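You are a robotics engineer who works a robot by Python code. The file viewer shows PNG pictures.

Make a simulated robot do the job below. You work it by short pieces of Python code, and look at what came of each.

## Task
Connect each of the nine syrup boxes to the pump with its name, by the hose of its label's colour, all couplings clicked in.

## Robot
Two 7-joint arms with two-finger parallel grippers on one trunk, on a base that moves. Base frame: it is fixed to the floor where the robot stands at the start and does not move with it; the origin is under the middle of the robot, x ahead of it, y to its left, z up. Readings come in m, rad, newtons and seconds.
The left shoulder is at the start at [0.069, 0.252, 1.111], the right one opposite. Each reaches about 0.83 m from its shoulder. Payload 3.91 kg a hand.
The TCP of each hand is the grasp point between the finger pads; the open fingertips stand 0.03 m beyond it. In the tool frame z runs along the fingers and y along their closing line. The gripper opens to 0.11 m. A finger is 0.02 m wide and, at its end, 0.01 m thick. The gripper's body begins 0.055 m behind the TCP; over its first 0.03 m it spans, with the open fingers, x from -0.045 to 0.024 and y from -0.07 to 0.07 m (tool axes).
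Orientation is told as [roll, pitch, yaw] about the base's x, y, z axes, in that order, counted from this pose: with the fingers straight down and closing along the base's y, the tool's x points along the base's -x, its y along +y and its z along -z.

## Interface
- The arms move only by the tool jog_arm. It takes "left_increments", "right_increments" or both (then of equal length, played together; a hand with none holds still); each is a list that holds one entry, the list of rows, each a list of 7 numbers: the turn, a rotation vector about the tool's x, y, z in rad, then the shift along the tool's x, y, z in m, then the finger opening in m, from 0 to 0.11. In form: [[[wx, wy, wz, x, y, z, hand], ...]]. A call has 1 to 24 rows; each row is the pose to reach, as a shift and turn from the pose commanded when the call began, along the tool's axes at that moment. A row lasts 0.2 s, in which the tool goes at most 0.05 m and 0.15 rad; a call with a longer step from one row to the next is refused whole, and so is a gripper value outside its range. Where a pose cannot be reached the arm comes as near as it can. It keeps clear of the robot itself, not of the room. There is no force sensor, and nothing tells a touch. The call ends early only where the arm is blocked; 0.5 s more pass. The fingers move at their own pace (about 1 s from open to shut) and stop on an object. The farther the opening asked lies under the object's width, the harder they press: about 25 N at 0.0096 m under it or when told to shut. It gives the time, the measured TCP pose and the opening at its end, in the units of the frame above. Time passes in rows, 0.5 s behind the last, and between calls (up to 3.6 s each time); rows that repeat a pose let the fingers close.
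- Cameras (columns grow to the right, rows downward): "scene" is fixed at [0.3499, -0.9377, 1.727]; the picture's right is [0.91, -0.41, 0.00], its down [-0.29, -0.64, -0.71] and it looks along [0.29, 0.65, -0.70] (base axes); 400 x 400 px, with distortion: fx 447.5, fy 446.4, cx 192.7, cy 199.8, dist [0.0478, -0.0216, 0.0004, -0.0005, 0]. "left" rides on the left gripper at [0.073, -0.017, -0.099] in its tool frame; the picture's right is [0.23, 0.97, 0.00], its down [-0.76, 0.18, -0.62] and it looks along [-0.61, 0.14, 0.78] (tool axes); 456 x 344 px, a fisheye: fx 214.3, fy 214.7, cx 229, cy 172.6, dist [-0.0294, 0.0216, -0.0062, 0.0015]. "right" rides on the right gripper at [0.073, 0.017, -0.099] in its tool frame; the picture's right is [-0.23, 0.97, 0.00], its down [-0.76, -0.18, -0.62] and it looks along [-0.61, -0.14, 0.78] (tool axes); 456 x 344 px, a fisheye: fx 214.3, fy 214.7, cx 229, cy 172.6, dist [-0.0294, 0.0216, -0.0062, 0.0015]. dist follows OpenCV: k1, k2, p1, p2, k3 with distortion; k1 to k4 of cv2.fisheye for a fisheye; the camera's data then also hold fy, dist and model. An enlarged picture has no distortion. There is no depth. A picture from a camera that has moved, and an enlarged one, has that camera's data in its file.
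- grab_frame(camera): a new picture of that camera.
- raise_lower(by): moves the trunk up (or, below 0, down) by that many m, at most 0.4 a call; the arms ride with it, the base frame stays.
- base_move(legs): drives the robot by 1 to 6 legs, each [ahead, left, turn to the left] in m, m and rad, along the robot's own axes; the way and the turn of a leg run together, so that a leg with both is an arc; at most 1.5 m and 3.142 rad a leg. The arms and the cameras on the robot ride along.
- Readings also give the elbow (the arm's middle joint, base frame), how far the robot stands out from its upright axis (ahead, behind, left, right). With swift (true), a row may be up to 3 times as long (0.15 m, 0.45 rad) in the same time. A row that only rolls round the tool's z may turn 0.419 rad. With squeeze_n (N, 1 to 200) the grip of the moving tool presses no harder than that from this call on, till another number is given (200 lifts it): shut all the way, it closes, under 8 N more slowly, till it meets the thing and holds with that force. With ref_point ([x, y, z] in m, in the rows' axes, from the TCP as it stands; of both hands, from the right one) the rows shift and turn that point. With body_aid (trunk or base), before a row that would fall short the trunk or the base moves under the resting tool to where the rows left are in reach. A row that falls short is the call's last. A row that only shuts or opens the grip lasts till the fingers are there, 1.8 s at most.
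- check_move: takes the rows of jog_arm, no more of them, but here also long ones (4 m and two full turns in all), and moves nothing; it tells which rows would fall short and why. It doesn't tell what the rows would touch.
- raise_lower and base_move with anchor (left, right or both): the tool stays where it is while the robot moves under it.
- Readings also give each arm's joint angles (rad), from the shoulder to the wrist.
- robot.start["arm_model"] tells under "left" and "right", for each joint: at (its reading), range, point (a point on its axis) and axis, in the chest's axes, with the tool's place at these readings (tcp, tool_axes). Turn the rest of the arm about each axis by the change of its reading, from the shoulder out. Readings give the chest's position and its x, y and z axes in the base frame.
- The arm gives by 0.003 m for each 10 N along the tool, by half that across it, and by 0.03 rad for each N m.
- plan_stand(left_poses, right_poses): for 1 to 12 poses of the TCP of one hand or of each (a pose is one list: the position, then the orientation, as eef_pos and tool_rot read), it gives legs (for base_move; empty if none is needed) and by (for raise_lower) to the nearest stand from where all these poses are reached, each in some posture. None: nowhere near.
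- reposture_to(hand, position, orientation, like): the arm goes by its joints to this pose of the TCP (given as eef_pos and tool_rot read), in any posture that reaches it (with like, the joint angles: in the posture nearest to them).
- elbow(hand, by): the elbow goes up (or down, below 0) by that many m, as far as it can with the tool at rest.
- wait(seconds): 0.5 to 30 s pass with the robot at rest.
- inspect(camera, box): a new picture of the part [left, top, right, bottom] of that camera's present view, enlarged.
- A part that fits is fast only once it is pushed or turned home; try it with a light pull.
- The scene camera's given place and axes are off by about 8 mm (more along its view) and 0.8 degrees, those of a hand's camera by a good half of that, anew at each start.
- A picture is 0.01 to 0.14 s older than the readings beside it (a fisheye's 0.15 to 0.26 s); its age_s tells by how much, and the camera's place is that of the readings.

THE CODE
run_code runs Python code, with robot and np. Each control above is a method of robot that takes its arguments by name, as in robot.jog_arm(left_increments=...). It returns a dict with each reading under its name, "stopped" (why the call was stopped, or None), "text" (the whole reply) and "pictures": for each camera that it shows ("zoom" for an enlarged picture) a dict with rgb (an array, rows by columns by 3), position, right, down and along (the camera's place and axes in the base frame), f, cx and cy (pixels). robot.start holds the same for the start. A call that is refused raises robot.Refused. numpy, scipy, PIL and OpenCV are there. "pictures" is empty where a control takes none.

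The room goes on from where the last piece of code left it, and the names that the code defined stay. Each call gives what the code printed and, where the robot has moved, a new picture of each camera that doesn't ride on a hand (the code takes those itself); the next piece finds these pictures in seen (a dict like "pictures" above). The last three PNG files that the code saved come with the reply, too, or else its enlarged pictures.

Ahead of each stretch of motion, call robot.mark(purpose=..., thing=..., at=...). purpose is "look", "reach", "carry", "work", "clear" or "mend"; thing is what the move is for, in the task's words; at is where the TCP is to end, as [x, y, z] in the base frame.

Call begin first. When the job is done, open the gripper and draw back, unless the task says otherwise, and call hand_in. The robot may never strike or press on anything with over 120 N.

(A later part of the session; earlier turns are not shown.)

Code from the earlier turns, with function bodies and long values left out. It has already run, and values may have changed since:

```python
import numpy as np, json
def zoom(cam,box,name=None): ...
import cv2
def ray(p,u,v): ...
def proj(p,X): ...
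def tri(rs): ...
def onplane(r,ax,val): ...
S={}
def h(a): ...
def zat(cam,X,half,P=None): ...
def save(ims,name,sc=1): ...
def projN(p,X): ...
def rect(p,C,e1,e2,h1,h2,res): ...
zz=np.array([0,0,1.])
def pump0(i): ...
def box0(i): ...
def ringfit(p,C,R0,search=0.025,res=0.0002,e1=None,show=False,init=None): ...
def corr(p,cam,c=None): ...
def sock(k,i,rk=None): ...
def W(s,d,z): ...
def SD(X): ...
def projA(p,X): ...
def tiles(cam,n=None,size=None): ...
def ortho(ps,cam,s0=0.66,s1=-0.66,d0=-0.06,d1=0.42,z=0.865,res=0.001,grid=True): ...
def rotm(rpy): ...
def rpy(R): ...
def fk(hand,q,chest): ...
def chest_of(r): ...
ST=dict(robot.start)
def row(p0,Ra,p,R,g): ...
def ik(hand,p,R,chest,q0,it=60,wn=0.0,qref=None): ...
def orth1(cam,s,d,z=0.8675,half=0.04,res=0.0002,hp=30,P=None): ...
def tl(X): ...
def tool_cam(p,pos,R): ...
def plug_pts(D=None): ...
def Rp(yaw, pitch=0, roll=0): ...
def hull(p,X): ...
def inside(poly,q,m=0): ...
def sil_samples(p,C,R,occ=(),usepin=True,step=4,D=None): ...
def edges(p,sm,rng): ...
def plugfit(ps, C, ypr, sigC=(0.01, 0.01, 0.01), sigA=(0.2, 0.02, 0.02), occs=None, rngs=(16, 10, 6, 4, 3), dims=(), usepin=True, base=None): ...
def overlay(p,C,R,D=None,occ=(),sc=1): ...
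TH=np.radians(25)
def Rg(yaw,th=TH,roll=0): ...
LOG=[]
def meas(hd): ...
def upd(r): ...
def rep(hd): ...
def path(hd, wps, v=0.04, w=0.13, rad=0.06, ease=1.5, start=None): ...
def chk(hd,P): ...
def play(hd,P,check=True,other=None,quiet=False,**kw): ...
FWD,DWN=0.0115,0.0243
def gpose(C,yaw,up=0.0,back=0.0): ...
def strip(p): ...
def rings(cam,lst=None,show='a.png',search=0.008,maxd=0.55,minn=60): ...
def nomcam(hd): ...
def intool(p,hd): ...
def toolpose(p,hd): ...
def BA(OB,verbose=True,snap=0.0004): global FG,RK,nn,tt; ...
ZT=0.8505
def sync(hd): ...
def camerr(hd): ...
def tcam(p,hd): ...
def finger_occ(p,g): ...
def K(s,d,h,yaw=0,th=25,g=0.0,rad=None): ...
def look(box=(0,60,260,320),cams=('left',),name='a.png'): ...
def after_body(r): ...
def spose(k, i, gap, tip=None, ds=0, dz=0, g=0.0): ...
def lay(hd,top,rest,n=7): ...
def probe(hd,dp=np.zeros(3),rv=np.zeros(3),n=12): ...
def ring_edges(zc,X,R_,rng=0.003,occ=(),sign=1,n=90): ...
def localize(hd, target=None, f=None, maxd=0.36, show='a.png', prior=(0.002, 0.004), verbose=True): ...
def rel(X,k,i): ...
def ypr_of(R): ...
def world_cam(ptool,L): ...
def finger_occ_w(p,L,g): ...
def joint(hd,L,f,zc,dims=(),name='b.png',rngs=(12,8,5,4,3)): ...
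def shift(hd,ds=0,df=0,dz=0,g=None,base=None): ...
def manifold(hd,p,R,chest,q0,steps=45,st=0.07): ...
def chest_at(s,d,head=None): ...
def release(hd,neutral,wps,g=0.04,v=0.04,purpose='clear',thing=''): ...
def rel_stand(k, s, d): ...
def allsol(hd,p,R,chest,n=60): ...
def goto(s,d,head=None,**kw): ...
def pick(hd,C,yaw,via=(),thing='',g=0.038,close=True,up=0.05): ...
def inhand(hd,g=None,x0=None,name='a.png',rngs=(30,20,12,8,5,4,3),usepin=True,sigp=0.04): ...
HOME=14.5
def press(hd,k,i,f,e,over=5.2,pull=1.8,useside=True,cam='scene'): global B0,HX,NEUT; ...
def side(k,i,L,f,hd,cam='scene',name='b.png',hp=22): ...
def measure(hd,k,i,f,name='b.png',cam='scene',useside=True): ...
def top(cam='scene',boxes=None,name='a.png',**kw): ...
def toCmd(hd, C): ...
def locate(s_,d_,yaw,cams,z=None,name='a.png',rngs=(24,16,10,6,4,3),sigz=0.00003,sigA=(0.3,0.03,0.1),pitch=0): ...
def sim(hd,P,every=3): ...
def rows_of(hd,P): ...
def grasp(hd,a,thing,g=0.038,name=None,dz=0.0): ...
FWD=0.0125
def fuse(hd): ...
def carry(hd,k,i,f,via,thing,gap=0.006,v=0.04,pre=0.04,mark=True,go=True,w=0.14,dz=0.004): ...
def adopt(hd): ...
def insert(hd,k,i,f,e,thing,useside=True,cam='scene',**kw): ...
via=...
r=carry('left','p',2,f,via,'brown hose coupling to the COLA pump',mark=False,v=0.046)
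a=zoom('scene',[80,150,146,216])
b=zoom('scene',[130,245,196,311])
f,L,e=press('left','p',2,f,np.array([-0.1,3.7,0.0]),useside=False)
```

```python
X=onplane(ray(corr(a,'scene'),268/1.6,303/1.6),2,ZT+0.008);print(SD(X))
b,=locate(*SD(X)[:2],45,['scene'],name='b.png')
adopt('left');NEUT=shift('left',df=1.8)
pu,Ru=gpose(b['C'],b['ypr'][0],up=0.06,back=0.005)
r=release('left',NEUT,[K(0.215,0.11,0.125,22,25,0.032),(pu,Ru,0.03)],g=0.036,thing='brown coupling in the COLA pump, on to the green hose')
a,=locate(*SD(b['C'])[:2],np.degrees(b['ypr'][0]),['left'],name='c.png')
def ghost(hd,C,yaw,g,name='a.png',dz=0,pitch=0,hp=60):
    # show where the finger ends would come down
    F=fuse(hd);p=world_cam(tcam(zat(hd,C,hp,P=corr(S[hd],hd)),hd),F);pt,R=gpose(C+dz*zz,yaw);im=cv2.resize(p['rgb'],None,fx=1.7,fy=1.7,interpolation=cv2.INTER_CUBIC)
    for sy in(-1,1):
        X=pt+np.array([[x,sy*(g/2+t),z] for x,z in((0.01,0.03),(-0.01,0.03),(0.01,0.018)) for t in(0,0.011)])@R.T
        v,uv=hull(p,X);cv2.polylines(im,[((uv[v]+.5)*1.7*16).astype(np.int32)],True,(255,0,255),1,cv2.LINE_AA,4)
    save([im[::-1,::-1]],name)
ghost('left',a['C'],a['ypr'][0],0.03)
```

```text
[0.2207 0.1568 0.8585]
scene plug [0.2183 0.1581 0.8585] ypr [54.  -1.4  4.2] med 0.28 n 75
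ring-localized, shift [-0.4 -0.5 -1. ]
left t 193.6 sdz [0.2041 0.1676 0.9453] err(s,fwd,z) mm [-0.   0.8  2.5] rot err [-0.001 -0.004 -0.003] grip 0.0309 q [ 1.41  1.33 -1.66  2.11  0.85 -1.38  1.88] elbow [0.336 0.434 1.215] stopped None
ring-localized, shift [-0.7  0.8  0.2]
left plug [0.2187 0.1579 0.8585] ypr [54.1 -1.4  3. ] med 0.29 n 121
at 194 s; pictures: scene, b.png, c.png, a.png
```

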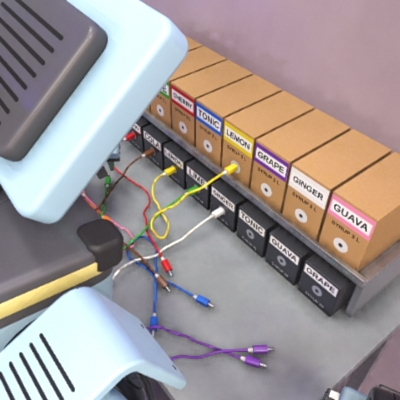

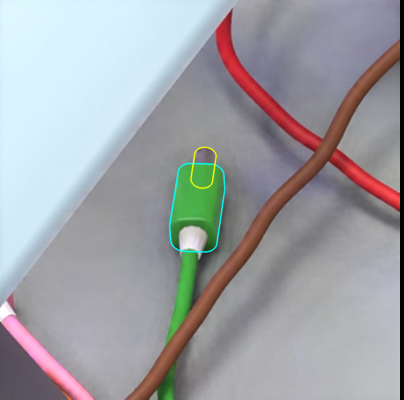

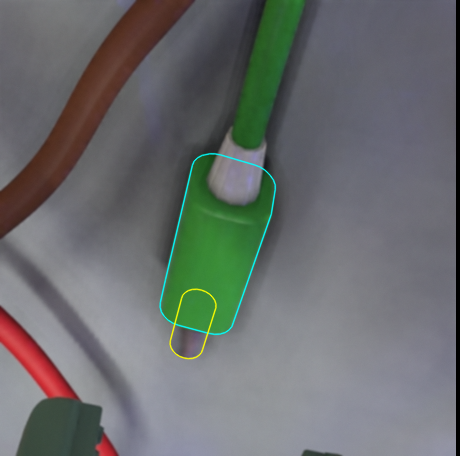

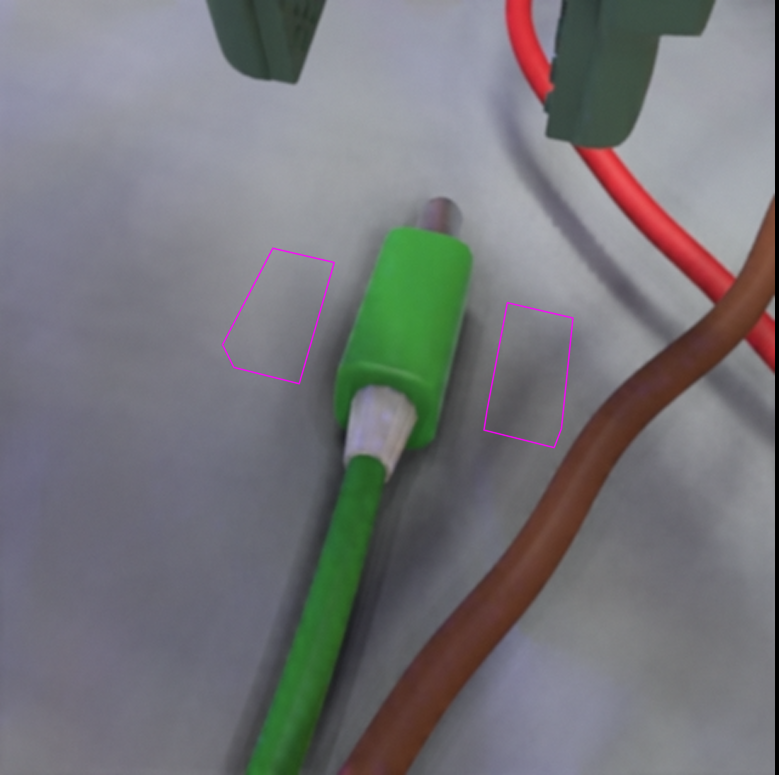

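```python
import inspect as _i
look((0,60,400,400),cams=('left','right'),name='a.png')
top(name='b.png')
for i in range(9): print(i, SD(sock('p',i)), SD(sock('b',i)))
print(ST)
```

```text
0 [0.4234 0.     0.8998] [ 0.4233 -0.0348  1.0295]
1 [ 0.3175 -0.      0.8998] [ 0.3175 -0.0348  1.0295]
2 [0.2117 0.     0.8998] [ 0.2117 -0.0348  1.0295]
3 [ 0.1058 -0.      0.8998] [ 0.1058 -0.0348  1.0295]
4 [0.     0.     0.8998] [-0.     -0.0348  1.0295]
5 [-0.1058  0.      0.8998] [-0.1059 -0.0348  1.0295]
6 [-0.2117 -0.      0.8998] [-0.2117 -0.0348  1.0295]
7 [-0.3175  0.      0.8998] [-0.3176 -0.0348  1.0295]
8 [-0.4234 -0.      0.8998] [-0.4234 -0.0348  1.0295]
{'stopped': None, 'text': 'clock: 0.0\nleft_eef_pos: [0.4313, -0.0293, 1.2108]\nleft_tool_rot: [-0.001, -0.001, 0.001]\nleft_grip_width: 0.11\nleft_joint angles: [2.632, 0.073, -1.395, 1.319, -1.063, 1.887, -1.763]\nleft_elbow: [0.3489, 0.2496, 1.2916]\nright_eef_pos: [0.2983, -0.3988, 1.2656]\nright_tool_rot: [0.0, -0.001, 0.0]\nright_grip_width: 0.1103\nright_joint angles: [0.689, 2.145, 0.532, 1.822, -0.752, 2.011, -2.588]\nright_elbow: [0.0568, -0.5234, 1.3051]\ntrunk travel left (down, up): [-0.375, 0.139]\nrobot x, y, heading: [0.0013, -0.0014, -0.002]\nstands out: [0.476, 0.3, 0.317, 0.603]\nchest position: [0.0523, 0.0014, 1.1204]\nchest axes: [[0.8749, 0.0, -0.4843], [0.0, 1.0, 0.0], [0.4843, 0.0, 0.8749]]', 'clock': 193.6, 'left_eef_pos': [0.5248, 0.0332, 0.9453], 'left_tool_rot': [-0.004, -0.437, 1.184], 'left_grip_width': 0.0309, 'left_joint angles': [1.414, 1.332, -1.663, 2.11, 0.852, -1.379, 1.878], 'left_elbow': [0.2349, 0.0975, 1.2154], 'right_eef_pos': [0.6951, -0.821, 1.0404], 'right_tool_rot': [0.002, -0.436, 0.677], 'right_grip_width': 0.1103, 'right_joint angles': [0.571, 1.843, -0.714, 2.227, 1.562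, -0.756, 0.087], 'right_elbow': [0.4054, -1.0416, 1.327], 'trunk travel left (down, up)': [-0.504, 0.01], 'robot x, y, heading': [0.2634, -0.4835, 0.241], 'stands out': [0.423, 0.28, 0.637, 0.65], 'chest position': [0.2532, -0.4858, 1.2552], 'chest axes': [[0.9583, 0.2354, -0.162], [-0.2385, 0.9711, 0.0], [0.1573, 0.0386, 0.9868]], 'pictures': {'scene': {'position': array([ 0.3499, -0.9377,  1.727 ]), 'right': array([ 0.9115, -0.4113,  0.    ]), 'down': array([-0.2887, -0.64  , -0.7121]), 'along': array([ 0.2928,  0.6491, -0.7021]), 'f': 447.5, 'cx': 192.7, 'cy': 199.8, 'fy': 446.4, 'dist': array([ 0.0478, -0.0216,  0.0004, -0.0005,  0.    ]), 'model': 'radial', 'age_s': 0.094, 'rgb': array([[[162, 185, 233],
        [168, 197, 236],
        [200, 234, 255],
        ...,
        [200, 170, 185],
        [199, 170, 183],
        [200, 169, 182]],

       [[165, 185, 236],
        [156, 182, 225],
        [183, 214, 248],
        ...,
        [199, 169, 183],
        [198, 168, 182],
        [201, 170, 183]],

       [[171, 188, 241],
        [148, 170, 217],
        [161, 188, 228],
        ...,
        [202, 171, 186],
        [200, 169, 184],
        [200, 170, 183]],

       ...,

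       [[ 97, 117, 129],
        [123, 143, 156],
        [164, 184, 197],
        ...,
        [174, 148, 154],
        [174, 148, 155],
        [175, 150, 155]],

       [[131, 152, 163],
        [140, 160, 173],
        [167, 187, 201],
        ...,
        [174, 148, 155],
        [176, 150, 156],
        [175, 150, 155]],

       [[160, 182, 193],
        [171, 192, 204],
        [172, 192, 205],
        ...,
        [173, 148, 154],
        [174, 149, 155],
        [176, 151, 155]]], shape=(400, 400, 3), dtype=uint8)}, 'right': {'position': array([ 0.2255, -0.3815,  1.3654]), 'right': array([0.2274, 0.9738, 0.0004]), 'down': array([ 0.7607, -0.1779,  0.6242]), 'along': array([ 0.6079, -0.1416, -0.7812]), 'f': 214.3, 'cx': 229.0, 'cy': 172.6, 'fy': 214.7, 'dist': array([-0.0294,  0.0216, -0.0062,  0.0015]), 'model': 'fisheye', 'age_s': 0.246, 'rgb': array([[[0, 0, 0],
        [0, 0, 0],
        [0, 0, 0],
        ...,
        [0, 0, 1],
        [0, 0, 2],
        [0, 0, 1]],

       [[0, 0, 0],
        [0, 1, 1],
        [0, 1, 1],
        ...,
        [0, 0, 0],
        [0, 0, 0],
        [0, 0, 0]],

       [[0, 1, 1],
        [0, 1, 1],
        [0, 0, 0],
        ...,
        [0, 0, 0],
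        [0, 0, 0],
        [0, 0, 0]],

       ...,

       [[1, 1, 0],
        [0, 0, 0],
        [0, 0, 0],
        ...,
        [0, 0, 0],
        [0, 1, 0],
        [0, 0, 0]],

       [[0, 0, 0],
        [1, 0, 1],
        [0, 0, 0],
        ...,
        [1, 1, 1],
        [0, 0, 0],
        [1, 0, 0]],

       [[0, 0, 0],
        [0, 0, 2],
        [0, 0, 1],
        ...,
        [1, 1, 1],
        [1, 1, 1],
        [1, 0, 1]]], shape=(344, 456, 3), dtype=uint8)}, 'left': {'position': array([ 0.3564, -0.0472,  1.3092]), 'right': array([-0.2283,  0.9736, -0.0015]), 'down': array([0.761 , 0.1794, 0.6234]), 'along': array([ 0.6072,  0.1412, -0.7819]), 'f': 214.3, 'cx': 229.0, 'cy': 172.6, 'fy': 214.7, 'dist': array([-0.0294,  0.0216, -0.0062,  0.0015]), 'model': 'fisheye', 'age_s': 0.18, 'rgb': array([[[0, 0, 0],
        [0, 0, 0],
        [0, 0, 0],
        ...,
        [0, 1, 1],
        [0, 0, 1],
        [1, 1, 0]],

       [[0, 0, 0],
        [0, 0, 0],
        [0, 0, 0],
        ...,
        [1, 1, 1],
        [0, 0, 0],
        [0, 0, 0]],

       [[0, 0, 0],
        [1, 1, 1],
        [0, 0, 0],
        ...,
        [0, 1, 0],
        [0, 1, 0],
        [0, 0, 0]],

       ...,

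       [[0, 0, 0],
        [0, 0, 0],
        [0, 1, 0],
        ...,
        [0, 0, 0],
        [1, 1, 1],
        [1, 2, 2]],

       [[0, 0, 0],
        [1, 1, 1],
        [0, 1, 1],
        ...,
        [1, 0, 1],
        [0, 0, 0],
        [0, 0, 0]],

       [[1, 0, 0],
        [0, 0, 0],
        [0, 0, 1],
        ...,
        [1, 0, 0],
        [0, 0, 0],
        [0, 1, 1]]], shape=(344, 456, 3), dtype=uint8)}}, 'arm_model': {'left': {'at': [2.63161, 0.074, -1.39539, 1.31877, -1.06343, 1.886, -1.76348], 'range': [[-1.15192, 2.96706], [-0.40143, 2.56563], [-2.56563, 2.56563], [0.03491, 2.51327], [-2.86234, 2.86234], [-2.00713, 2.00713], [-3.00197, 3.00197]], 'point': [[0.02, 0.182, 0.0], [0.02, 0.252, 0.0], [0.0686, 0.2594, 0.0869], [0.1785, 0.2471, 0.2941], [0.1944, 0.165, 0.3538], [0.1961, -0.0298, 0.4292], [0.2228, -0.0299, 0.3811]], 'axis': [[0.0, -1.0, 0.0], [-0.8727, 0.0, 0.4882], [-0.4869, -0.0739, -0.8703], [0.8656, -0.174, -0.4695], [-0.0083, 0.9325, -0.3611], [0.8582, 0.192, 0.4761], [-0.4854, 0.0016, 0.8743]], 'slides': [False, False, False, False, False, False, False], 'tcp': [0.2883, -0.0301, 0.2631], 'tool_axes': [[-0.8743, -0.0006, -0.4854], [0.0003, 1.0, -0.0017], [0.4854, -0.0016, -0.8743]]}, 'right': {'at': [0.68871, 2.14518, 0.53267, 1.82177, -0.75276, 2.00992, -2.58815], 'range': [[-1.15192, 2.96706], [-0.40143, 2.56563], [-2.56563, 2.56563], [0.03491, 2.51327], [-2.86234, 2.86234], [-2.00713, 2.00713], [-3.00197, 3.00197]], 'point': [[0.02, -0.182, 0.0], [0.02, -0.252, 0.0], [-0.0145, -0.3358, 0.0419], [-0.0831, -0.5231, 0.1659], [-0.0443, -0.4987, 0.2579], [0.0534, -0.3993, 0.4135], [0.0801, -0.3993, 0.3654]], 'axis': [[0.0, -1.0, 0.0], [-0.772, 0.0, -0.6356], [-0.3453, -0.8395, 0.4195], [-0.8517, 0.4681, 0.2355], [0.4675, 0.4758, 0.745], [-0.4598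, 0.8507, -0.2547], [0.4846, 0.0, -0.8747]], 'slides': [False, False, False, False, False, False, False], 'tcp': [0.1455, -0.3993, 0.2473], 'tool_axes': [[-0.8747, -0.0001, -0.4846], [-0.0001, 1.0, 0.0], [0.4846, 0.0, -0.8747]]}}, "left joints allow a turn about the tool's z of": [4.887, -1.047], 'stopped in row 1 (left hand)': "the arm was blocked (arm near the robot's body); the commanded pose is now the measured one", 'left hand out of reach, approached as far as the arm can': 'row 1', 'stopped (left hand)': "the arm was blocked (arm near the robot's body); the commanded pose is now the measured one"}
at 194 s; pictures: b.png
```

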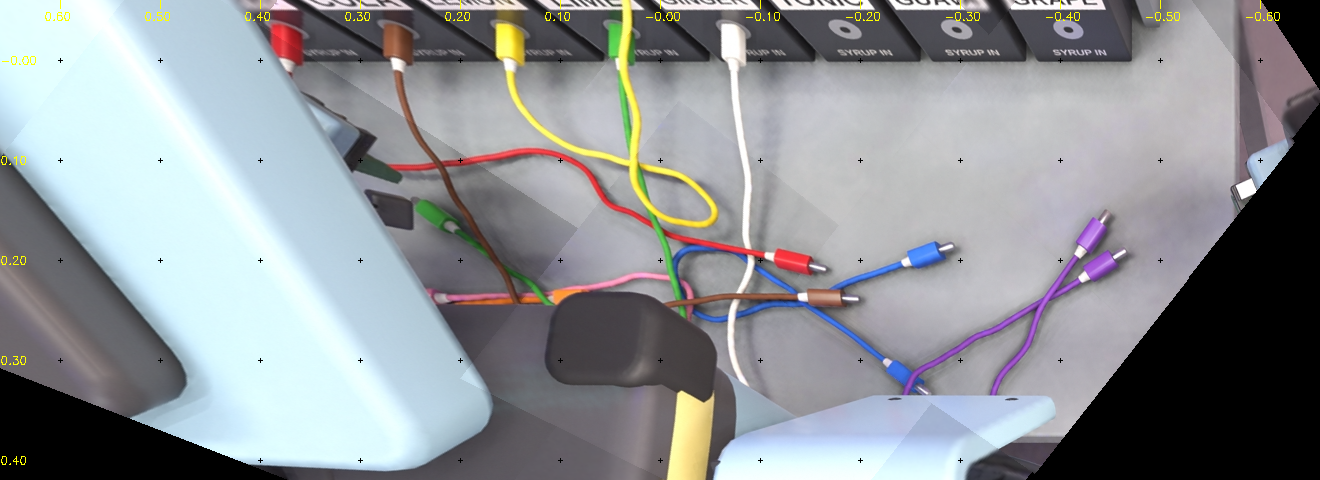

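View /tmp/a.png

```text
The path /tmp/a.png does not exist. Please provide a valid path.
```

```python
import os;print(os.getcwd())
look((0,60,400,400),cams=('left',),name='a.png')
```

```text
/workdir/runs/start0
at 194 s; pictures: a.png
```

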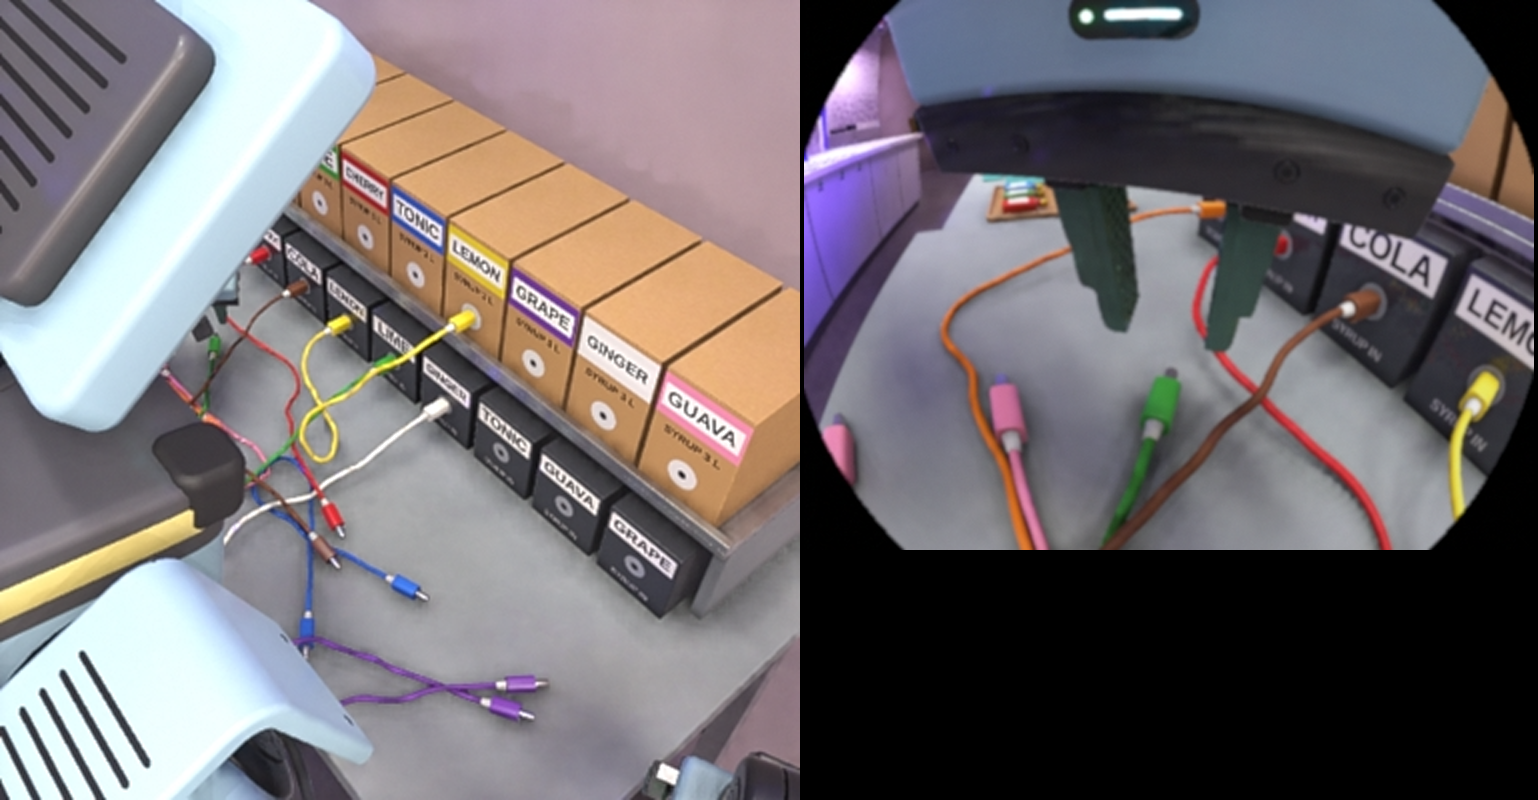

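```python
f=grasp('left',a,'free green coupling',g=0.03,name='a.png')
print(f['tip'],ST['left_grip_width'])
via=[K(0.205,0.16,0.09,45,rad=0.05),K(0.205,0.10,0.19,10,rad=0.05)]
P=carry('left','b',2,f,via,'green coupling to LIME box',go=False)
```

```text
left t 195.3 sdz [0.2071 0.1662 0.8821] err(s,fwd,z) mm [-1.5 -1.  -0.7] rot err [-0.     0.    -0.003] grip 0.0149 q [ 1.34  1.26 -1.75  1.99  0.75 -1.25  1.94] elbow [0.322 0.416 1.195] stopped None
in hand: centre(fwd,left,up) [ 13.56  -0.15 -24.36] ypr [ 0.  -0.4  1.2] tip [ 42.86  -0.15 -24.56] med 0.50 n 106
[-0.0285 -0.0001  0.0404] 0.0149
11 rows
every row is in reach
0 [ 1.36  1.28 -1.75  2.01  0.77 -1.26  1.91] 0.0 wrist [0.14 0.21 1.06]
3 [ 1.53  1.38 -1.67  2.09  0.94 -1.23  1.41] 0.0 wrist [0.16 0.21 1.15]
6 [ 1.65  1.37 -1.59  1.95  1.21 -1.16  0.79] 0.0 wrist [0.2  0.17 1.22]
9 [ 1.68  1.19 -1.57  1.63  1.34 -1.13  0.49] 0.0 wrist [0.21 0.09 1.23]
at 195 s; pictures: scene, a.png
```

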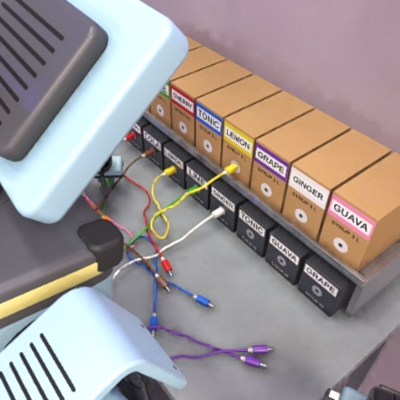

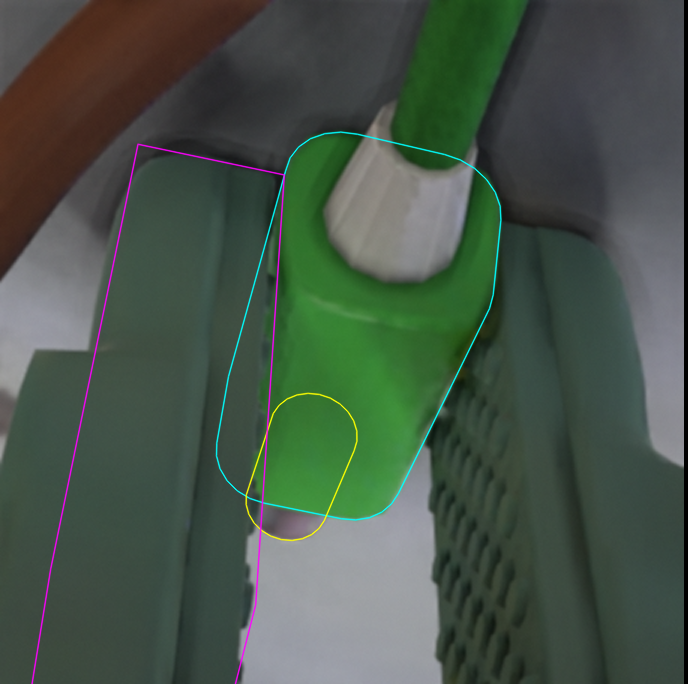

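```python
r=carry('left','b',2,f,via,'green coupling to LIME box',v=0.035)
f,L,e=measure('left','b',2,f,useside=False)
look((40,60,300,320),cams=('left',),name='a.png')
```

```text
12 rows
left t 198.0 sdz [0.2103 0.0108 1.0531] err(s,fwd,z) mm [-1.5  3.2 -1. ] rot err [-0.001  0.001  0.001] grip 0.0 q [ 1.68  1.19 -1.57  1.63  1.34 -1.13  0.5 ] elbow [0.317 0.382 1.247] stopped None
cam-derived err (s,fwd,z) [-1.37  2.2  -0.27] [-0.0003  0.0004  0.0003]
in hand: centre(fwd,left,up) [ 13.08   0.28 -20.6 ] ypr [-0.1 -0.7  2.6] tip [ 42.38   0.25 -20.93] med 0.30 n 69
hand-only tip rel [-1.07 -4.45  1.94] depth_eq -0.7 tool ypr [-0.05 -0.04  0.  ] ex [ 0.2 -1.3  0.5  0.4 -0.9  0.7] [('p', 0, 64), ('p', 1, 66), ('p', 2, 69), ('p', 3, 67), ('p', 4, 60), ('b', 0, 90), ('b', 1, 90), ('b', 2, 17), ('b', 3, 90), ('b', 4, 90)]
TIP REL [-1.07 -4.45  1.94]
at 198 s; pictures: scene, b.png, a.png
```

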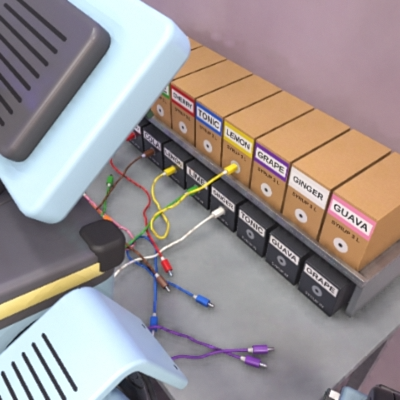

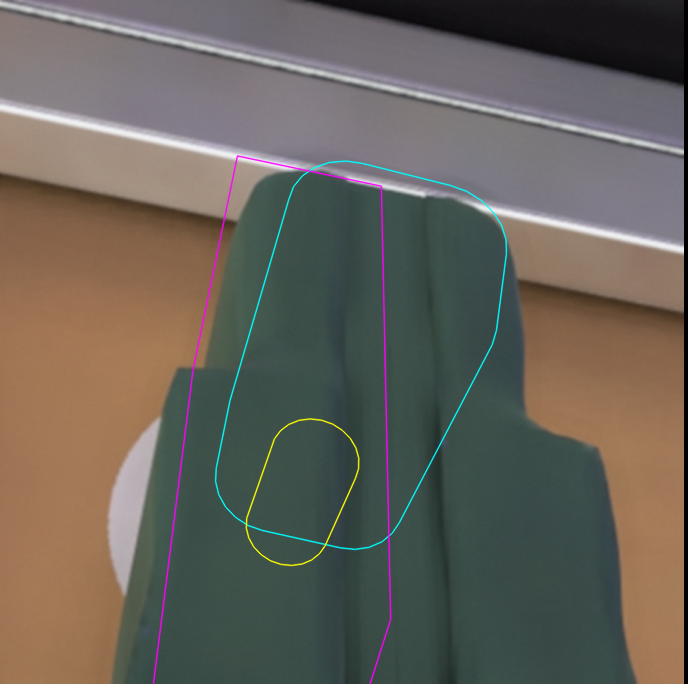

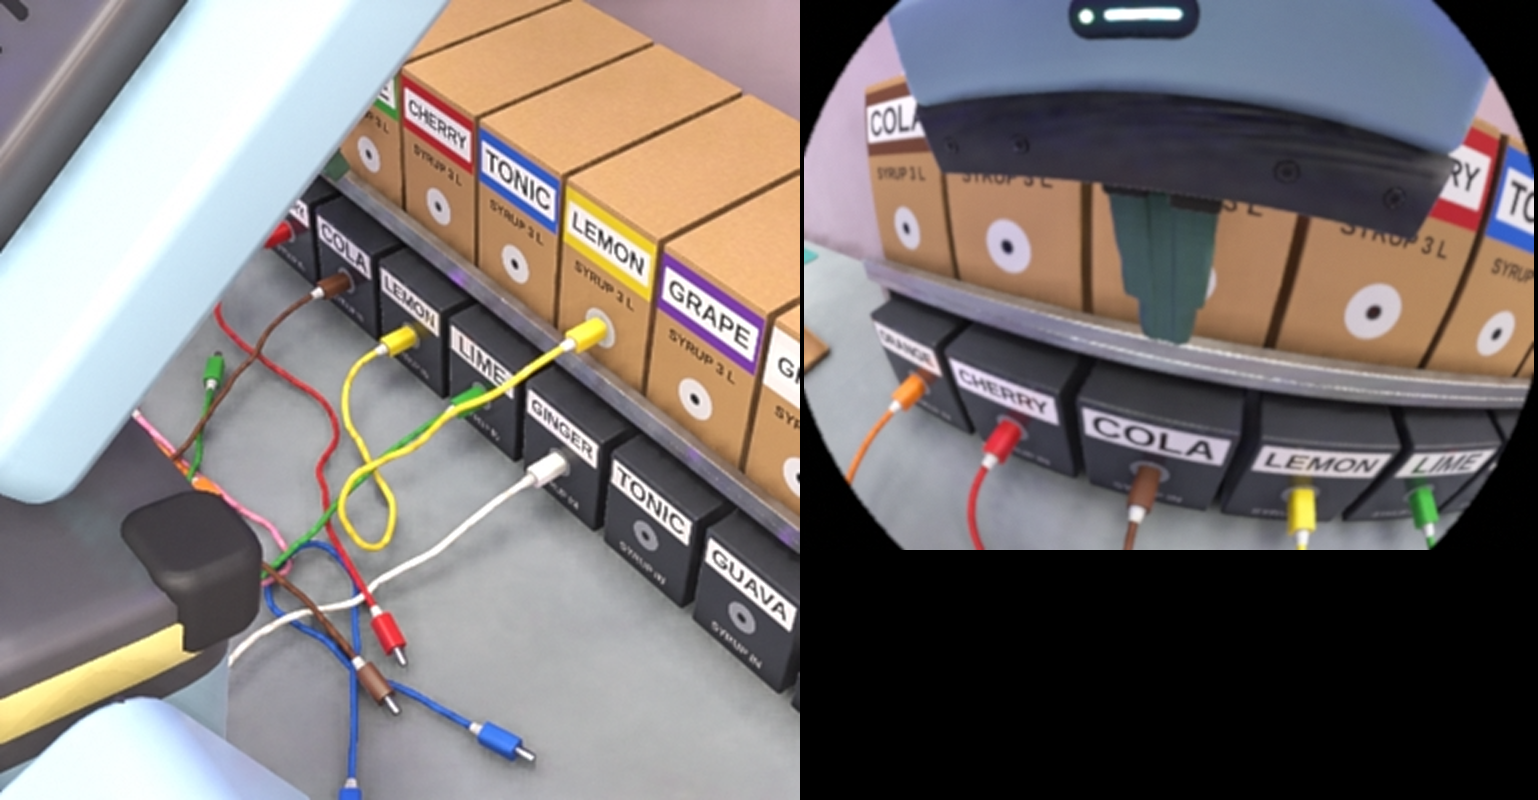

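```python
for x in P: print(SD(x[0]).round(3),x[2])
for l in LOG[-3:]: print(l[0],l[1][2],l[2]['text'][:700]);print('--')
aa=locate(0.2187,0.158,54,['scene'],name='a.png')
top(name='b.png')
```

```text
[0.208 0.164 0.893] 0.0
[0.206 0.16  0.922] 0.0
[0.205 0.149 0.954] 0.0
[0.205 0.137 0.979] 0.0
[0.205 0.123 1.002] 0.0
[0.205 0.108 1.023] 0.0
[0.207 0.088 1.043] 0.0
[0.211 0.053 1.055] 0.0
[0.212 0.024 1.055] 0.0
[0.212 0.014 1.054] 0.0
[0.212 0.014 1.054] 0.0
left 0.03 clock: 193.6
left_eef_pos: [0.5248, 0.0332, 0.9453]
left_tool_rot: [-0.004, -0.437, 1.184]
left_grip_width: 0.0309
left_joint angles: [1.414, 1.332, -1.663, 2.11, 0.852, -1.379, 1.878]
left_elbow: [0.2349, 0.0975, 1.2154]
right_eef_pos: [0.6951, -0.821, 1.0404]
right_tool_rot: [0.002, -0.436, 0.677]
right_grip_width: 0.1103
right_joint angles: [0.571, 1.843, -0.714, 2.227, 1.562, -0.756, 0.087]
right_elbow: [0.4054, -1.0416, 1.327]
left joints allow a turn about the tool's z of: [4.887, -1.047]
trunk travel left (down, up): [-0.504, 0.01]
robot x, y, heading: [0.2634, -0.4835, 0.241]
stands out: [0.423, 0.28, 0.637, 0.65]
chest position: [0.2532, -0.4858, 1.2552]
chest axes: [[0.9583, 0.2354
--
left 0.0 clock: 195.3
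left_eef_pos: [0.5255, 0.0364, 0.8821]
left_tool_rot: [0.0, -0.436, 1.183]
left_grip_width: 0.0149
left_joint angles: [1.342, 1.258, -1.754, 1.993, 0.752, -1.25, 1.944]
left_elbow: [0.2552, 0.0879, 1.1953]
right_eef_pos: [0.6951, -0.8211, 1.0404]
right_tool_rot: [0.002, -0.436, 0.677]
right_grip_width: 0.1103
right_joint angles: [0.571, 1.845, -0.714, 2.227, 1.564, -0.754, 0.086]
right_elbow: [0.4066, -1.0443, 1.3276]
left joints allow a turn about the tool's z of: [5.061, -1.047]
trunk travel left (down, up): [-0.504, 0.01]
robot x, y, heading: [0.2634, -0.4835, 0.241]
stands out: [0.426, 0.28, 0.63, 0.65]
chest position: [0.2535, -0.4857, 1.2549]
chest axes: [[0.9581, 0.2353, 
--
left 0.0 clock: 198.0
left_eef_pos: [0.6755, 0.0769, 1.0531]
left_tool_rot: [-0.001, -0.435, 0.244]
left_grip_width: 0.0
left_joint angles: [1.682, 1.19, -1.566, 1.632, 1.342, -1.133, 0.496]
left_elbow: [0.2894, 0.0907, 1.2467]
right_eef_pos: [0.6951, -0.8211, 1.0405]
right_tool_rot: [0.002, -0.436, 0.677]
right_grip_width: 0.1103
right_joint angles: [0.578, 1.855, -0.714, 2.232, 1.571, -0.749, 0.084]
right_elbow: [0.4013, -1.0448, 1.3283]
left joints allow a turn about the tool's z of: [3.491, -2.443]
trunk travel left (down, up): [-0.504, 0.01]
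robot x, y, heading: [0.2634, -0.4835, 0.241]
stands out: [0.556, 0.28, 0.614, 0.65]
chest position: [0.2554, -0.4853, 1.2547]
chest axes: [[0.957, 0.2351, 
--
scene plug [0.2173 0.1517 0.8585] ypr [51.7 -2.4  0.8] med 0.26 n 74
at 198 s; pictures: a.png, b.png
```

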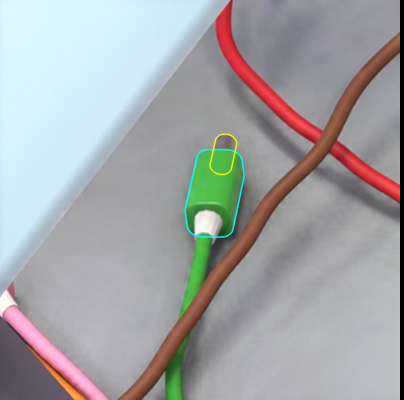

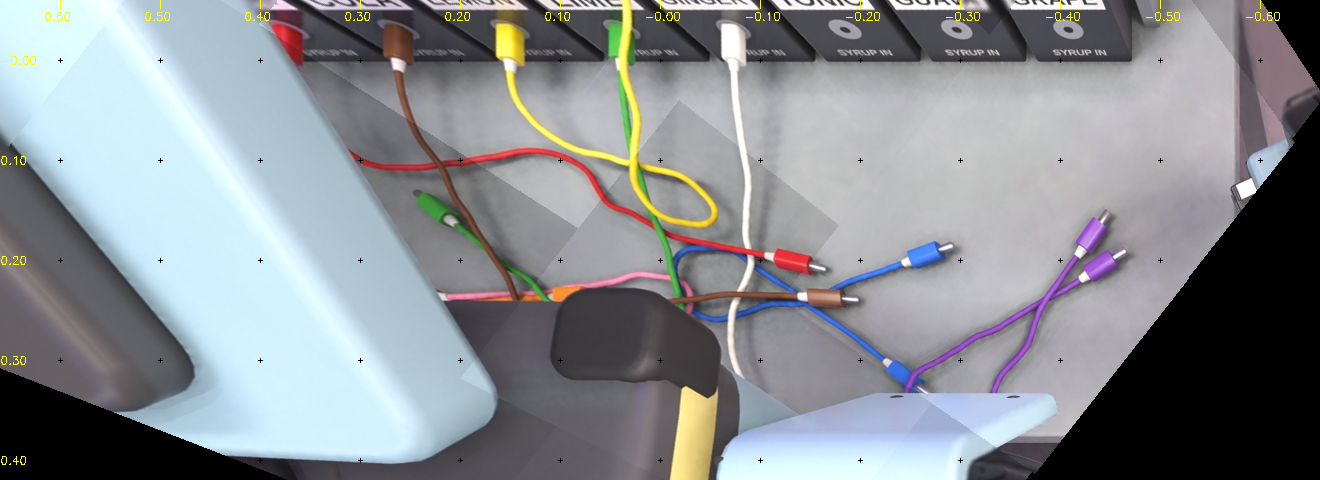

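```python
print(FWD,DWN,TH,HOME)
prev=None
for l in LOG:
    t=l[2]
    print(l[0],t['clock'],'cmd g',round(l[1][2],3),'w',t[l[0]+'_grip_width'],'z',round(t[l[0]+'_eef_pos'][2]-ZT,4),SD(np.array(t[l[0]+'_eef_pos'])).round(3)[:2])
print(LOG[-1][2]['text'])
```

```text
0.0125 0.0243 0.4363323129985824 14.5
left 2.5 cmd g 0.038 w 0.0376 z 0.0908 [0.104 0.075]
left 3.7 cmd g 0.038 w 0.0376 z 0.0325 [0.104 0.058]
left 4.2 cmd g 0.0 w 0.0155 z 0.0326 [0.104 0.058]
left 6.7 cmd g 0.0 w 0.0154 z 0.2906 [0.261 0.149]
left 12.5 cmd g 0.0 w 0.0154 z 0.6016 [0.318 0.23 ]
left 32.2 cmd g 0.0 w 0.0154 z 0.6 [0.321 0.231]
left 39.6 cmd g 0.0 w 0.0153 z 0.5304 [0.145 0.253]
left 44.0 cmd g 0.0 w 0.0153 z 0.0744 [0.422 0.053]
left 44.7 cmd g 0.0 w 0.0153 z 0.0752 [0.423 0.044]
left 46.5 cmd g 0.0 w 0.0153 z 0.0747 [0.424 0.027]
left 47.1 cmd g 0.0 w 0.0153 z 0.0754 [0.424 0.025]
left 47.8 cmd g 0.0 w 0.0153 z 0.075 [0.424 0.025]
left 50.7 cmd g 0.04 w 0.0403 z 0.1693 [0.43  0.247]
left 60.4 cmd g 0.0 w 0.0151 z 0.0318 [0.228 0.113]
left 63.7 cmd g 0.0 w 0.0149 z 0.0734 [0.106 0.044]
left 64.7 cmd g 0.0 w 0.0149 z 0.0751 [0.107 0.037]
left 66.6 cmd g 0.0 w 0.0149 z 0.0748 [0.105 0.026]
left 72.1 cmd g 0.038 w 0.0379 z 0.1354 [0.421 0.246]
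left 73.3 cmd g 0.038 w 0.0379 z 0.103 [0.48  0.263]
left 75.2 cmd g 0.0 w 0.0149 z 0.0346 [0.49  0.263]
left 80.1 cmd g 0.0 w 0.015 z 0.2946 [0.118 0.18 ]
left 84.9 cmd g 0.0 w 0.015 z 0.5458 [-0.091  0.294]
left 87.6 cmd g 0.0 w 0.015 z 0.5978 [-0.001  0.29 ]
left 97.9 cmd g 0.0 w 0.0149 z 0.0755 [-0.106  0.049]
left 102.5 cmd g 0.0 w 0.0149 z 0.076 [-0.106  0.037]
left 105.1 cmd g 0.0 w 0.0149 z 0.0752 [-0.106  0.028]
left 109.0 cmd g 0.038 w 0.0377 z 0.0893 [0.195 0.16 ]
left 110.8 cmd g 0.0 w 0.0151 z 0.0342 [0.202 0.161]
left 114.7 cmd g 0.0 w 0.0151 z 0.2051 [-0.106  0.013]
left 116.1 cmd g 0.0 w 0.015 z 0.2046 [-0.107  0.   ]
left 118.2 cmd g 0.0 w 0.015 z 0.2038 [-0.107 -0.011]
left 120.9 cmd g 0.038 w 0.0378 z 0.2692 [-0.039  0.179]
left 130.4 cmd g 0.0 w 0.015 z 0.0307 [-0.194  0.118]
left 132.6 cmd g 0.0 w 0.0149 z 0.2382 [-0.335  0.189]
left 135.7 cmd g 0.0 w 0.0149 z 0.4168 [-0.38   0.249]
left 141.6 cmd g 0.0 w 0.0149 z 0.0653 [0.316 0.047]
left 143.4 cmd g 0.0 w 0.0149 z 0.073 [0.319 0.038]
left 145.5 cmd g 0.0 w 0.0149 z 0.0737 [0.318 0.028]
left 147.6 cmd g 0.038 w 0.0378 z 0.0935 [0.371 0.109]
left 149.5 cmd g 0.0 w 0.0152 z 0.0336 [0.371 0.105]
left 153.2 cmd g 0.0 w 0.0152 z 0.2626 [-0.09   0.219]
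left 155.9 cmd g 0.0 w 0.0152 z 0.0757 [0.002 0.05 ]
left 157.4 cmd g 0.0 w 0.0152 z 0.0743 [-0.001  0.038]
left 159.4 cmd g 0.0 w 0.0152 z 0.0758 [-0.     0.027]
left 162.2 cmd g 0.038 w 0.0377 z 0.2116 [-0.121  0.164]
left 165.9 cmd g 0.038 w 0.0377 z 0.0871 [-0.311  0.156]
left 167.8 cmd g 0.0 w 0.015 z 0.0339 [-0.309  0.148]
left 170.6 cmd g 0.0 w 0.015 z 0.3913 [-0.33   0.188]
left 173.4 cmd g 0.0 w 0.015 z 0.5759 [-0.32   0.243]
left 176.0 cmd g 0.0 w 0.015 z 0.6659 [-0.334  0.21 ]
left 187.0 cmd g 0.0 w 0.015 z 0.0736 [0.211 0.047]
left 188.6 cmd g 0.0 w 0.015 z 0.0756 [0.211 0.035]
left 190.5 cmd g 0.0 w 0.015 z 0.0747 [0.212 0.025]
left 193.6 cmd g 0.03 w 0.0309 z 0.0948 [0.204 0.168]
left 195.3 cmd g 0.0 w 0.0149 z 0.0316 [0.207 0.166]
left 198.0 cmd g 0.0 w 0.0 z 0.2026 [0.21  0.011]
clock: 198.0
left_eef_pos: [0.6755, 0.0769, 1.0531]
left_tool_rot: [-0.001, -0.435, 0.244]
left_grip_width: 0.0
left_joint angles: [1.682, 1.19, -1.566, 1.632, 1.342, -1.133, 0.496]
left_elbow: [0.2894, 0.0907, 1.2467]
right_eef_pos: [0.6951, -0.8211, 1.0405]
right_tool_rot: [0.002, -0.436, 0.677]
right_grip_width: 0.1103
right_joint angles: [0.578, 1.855, -0.714, 2.232, 1.571, -0.749, 0.084]
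right_elbow: [0.4013, -1.0448, 1.3283]
left joints allow a turn about the tool's z of: [3.491, -2.443]
trunk travel left (down, up): [-0.504, 0.01]
robot x, y, heading: [0.2634, -0.4835, 0.241]
stands out: [0.556, 0.28, 0.614, 0.65]
chest position: [0.2554, -0.4853, 1.2547]
chest axes: [[0.957, 0.2351, -0.1701], [-0.2386, 0.9711, 0.0], [0.1652, 0.0406, 0.9854]]
at 198 s; pictures: none, as the robot has not moved
```

```python
a=aa[0]
pu,Ru=gpose(a['C'],a['ypr'][0],up=0.055,back=0.005)
adopt('left')
P=path('left',[K(0.208,0.085,0.195,10,g=0.02,rad=0.05),(pu+0.04*zz,Ru,0.03,0.04),(pu,Ru,0.03)],v=0.04)
robot.mark(purpose='mend',thing='dropped green coupling',at=list(map(float,pu)))
r=play('left',P)
aa=locate(SD(a['C'])[0],SD(a['C'])[1],52,['left'],name='b.png');a=aa[0]
ghost('left',a['C'],a['ypr'][0],0.03,name='a.png')
```

```text
ring-localized, shift [ 0.5 -0.4 -1.3]
left t 200.5 sdz [0.2046 0.1632 0.9389] err(s,fwd,z) mm [ 1.  -0.6  1.1] rot err [-0.    -0.005  0.002] grip 0.0304 q [ 1.46  1.33 -1.72  2.1   0.84 -1.34  1.85] elbow [0.335 0.431 1.22 ] stopped None
ring-localized, shift [-1.5  1.3  0.2]
left plug [0.2173 0.1515 0.8585] ypr [51.6 -2.7  0.1] med 0.28 n 119
at 201 s; pictures: scene, b.png, a.png
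```

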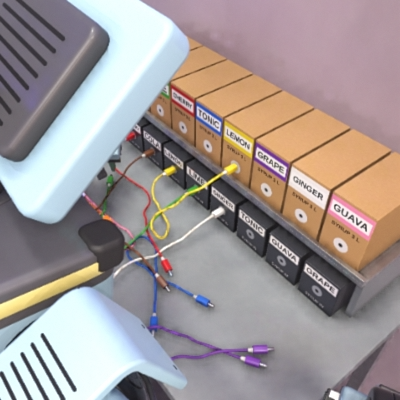

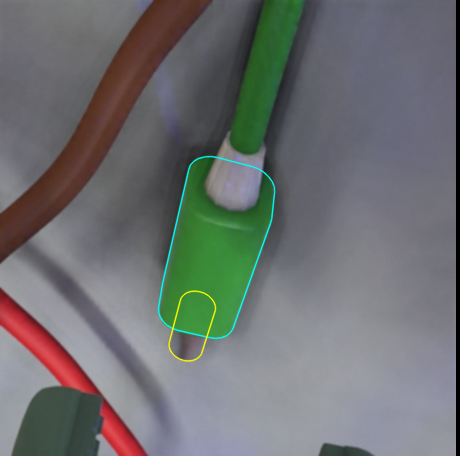

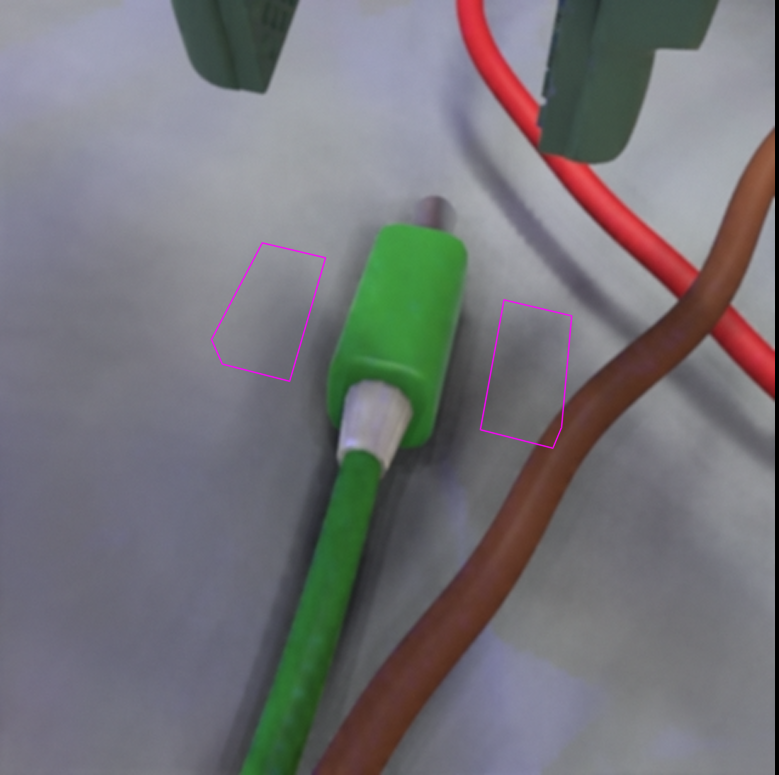

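```python
f=grasp('left',a,'free green coupling',g=0.03,name='b.png')
P=path('left',[K(0.205,0.158,0.095,48)],v=0.025,ease=1.5)
robot.mark(purpose='carry',thing='green coupling to LIME box',at=list(map(float,spose('b',2,0.006,f['tip'])[0])))
r=play('left',P)
f=inhand('left',x0=f,name='b.png') if ST['left_grip_width']>0.013 and S.update(left=robot.grab_frame(camera='left')['pictures']['left']) is None else None
look((40,60,300,320),cams=('left',),name='a.png')
```

```text
left t 202.1 sdz [0.2071 0.1582 0.8836] err(s,fwd,z) mm [-0.4  1.   0.8] rot err [ 0.    -0.003  0.001] grip 0.015 q [ 1.35  1.26 -1.75  1.99  0.75 -1.23  1.9 ] elbow [0.323 0.413 1.196] stopped None
in hand: centre(fwd,left,up) [ 12.31  -0.14 -25.5 ] ypr [-0.3 -2.2 -0.9] tip [ 41.59  -0.29 -26.64] med 0.39 n 111
left t 203.6 sdz [0.2048 0.1586 0.9474] err(s,fwd,z) mm [-0.2 -0.6  1.9] rot err [0.006 0.001 0.001] grip 0.015 q [ 1.44  1.34 -1.67  2.1   0.85 -1.34  1.77] elbow [0.334 0.434 1.214] stopped None
in hand: centre(fwd,left,up) [ 12.63  -0.12 -25.67] ypr [-0.2 -2.  -1.4] tip [ 41.91  -0.24 -26.68] med 0.47 n 110
at 204 s; pictures: scene, b.png, a.png
```

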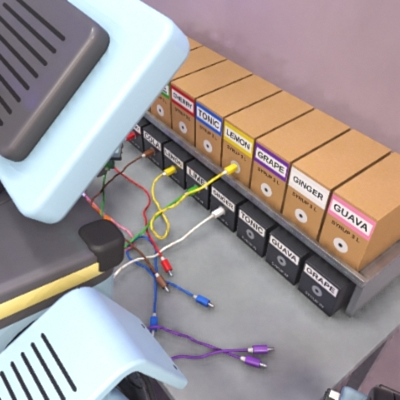

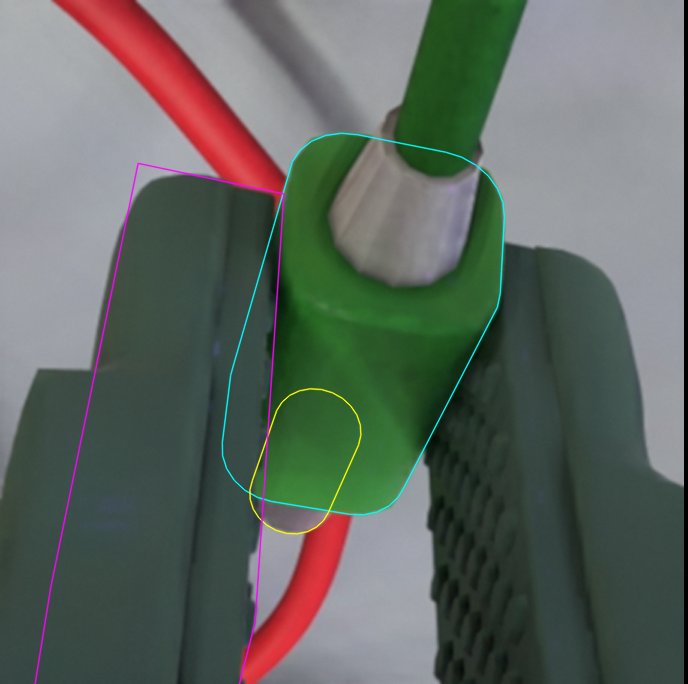

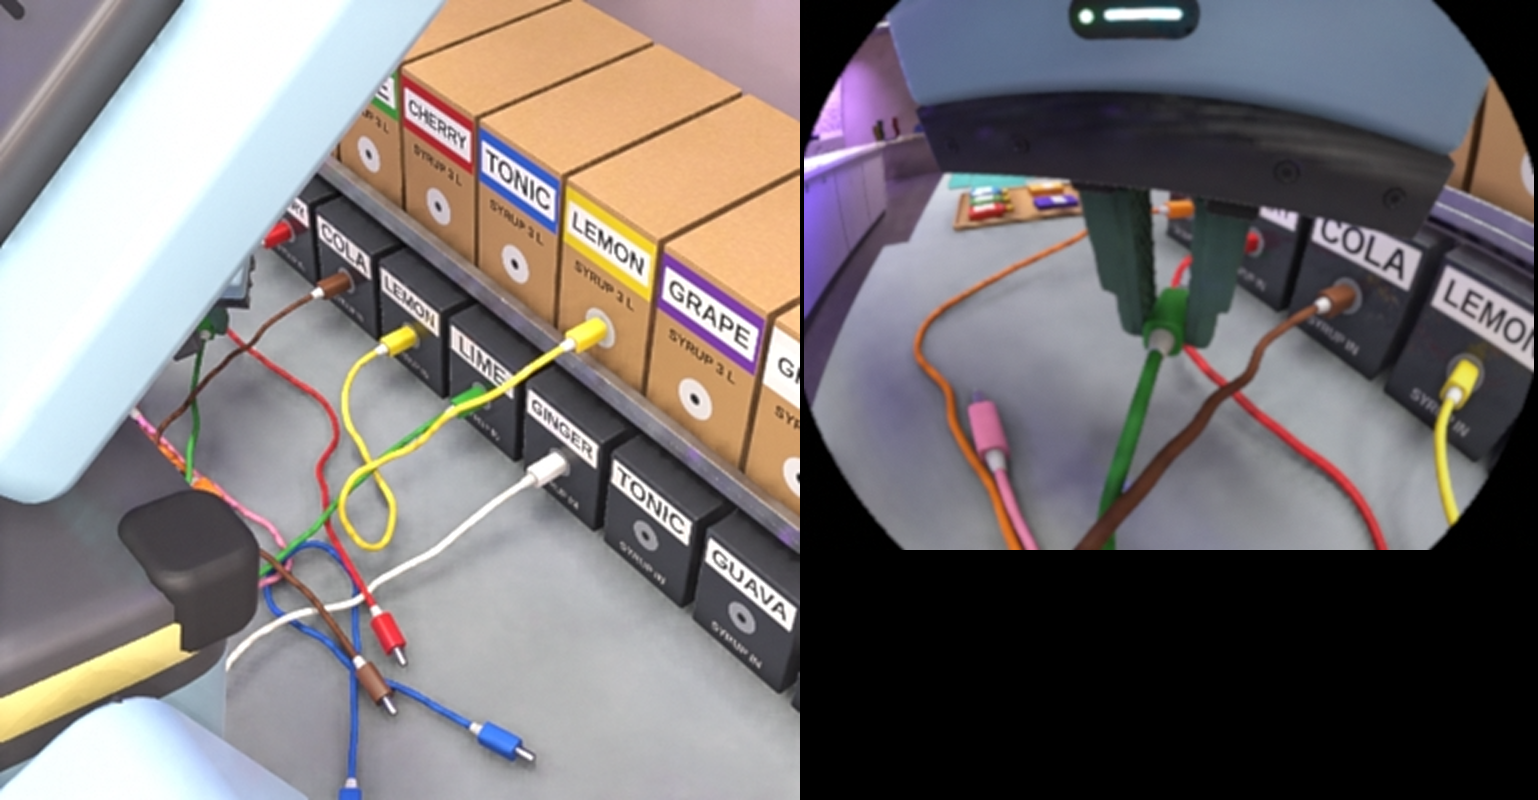

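```python
via=[K(0.206,0.11,0.19,12,rad=0.05)]
r=carry('left','b',2,f,via,'green coupling to LIME box',v=0.035)
if ST['left_grip_width']>0.013: f,L,e=measure('left','b',2,f,useside=False)
look((40,60,300,320),cams=('left',),name='a.png')
```

```text
11 rows
left t 206.0 sdz [0.2111 0.0129 1.0576] err(s,fwd,z) mm [-0.8  0.2  1.4] rot err [-0.004 -0.004  0.004] grip 0.015 q [ 1.66  1.19 -1.54  1.63  1.34 -1.14  0.5 ] elbow [0.313 0.384 1.241] stopped None
cam-derived err (s,fwd,z) [-2.57 -0.1   0.77] [-0.0023 -0.0011  0.0035]
in hand: centre(fwd,left,up) [ 12.54  -0.06 -25.64] ypr [-0.1 -1.8 -1.7] tip [ 41.82  -0.09 -26.56] med 0.42 n 111
hand-only tip rel [-1.49 -9.38 -0.31] depth_eq -10.0 tool ypr [ 0.19  0.08 -0.27] ex [ 1.8 -2.4 -2.1 -0.4 -1.2 -2. ] [('p', 0, 65), ('p', 1, 66), ('p', 2, 45), ('p', 3, 65), ('p', 4, 61), ('b', 0, 90), ('b', 1, 90), ('b', 2, 17), ('b', 2, 19), ('b', 3, 90), ('b', 4, 90)]
TIP REL [-1.49 -9.38 -0.31]
at 206 s; pictures: scene, b.png, a.png
```

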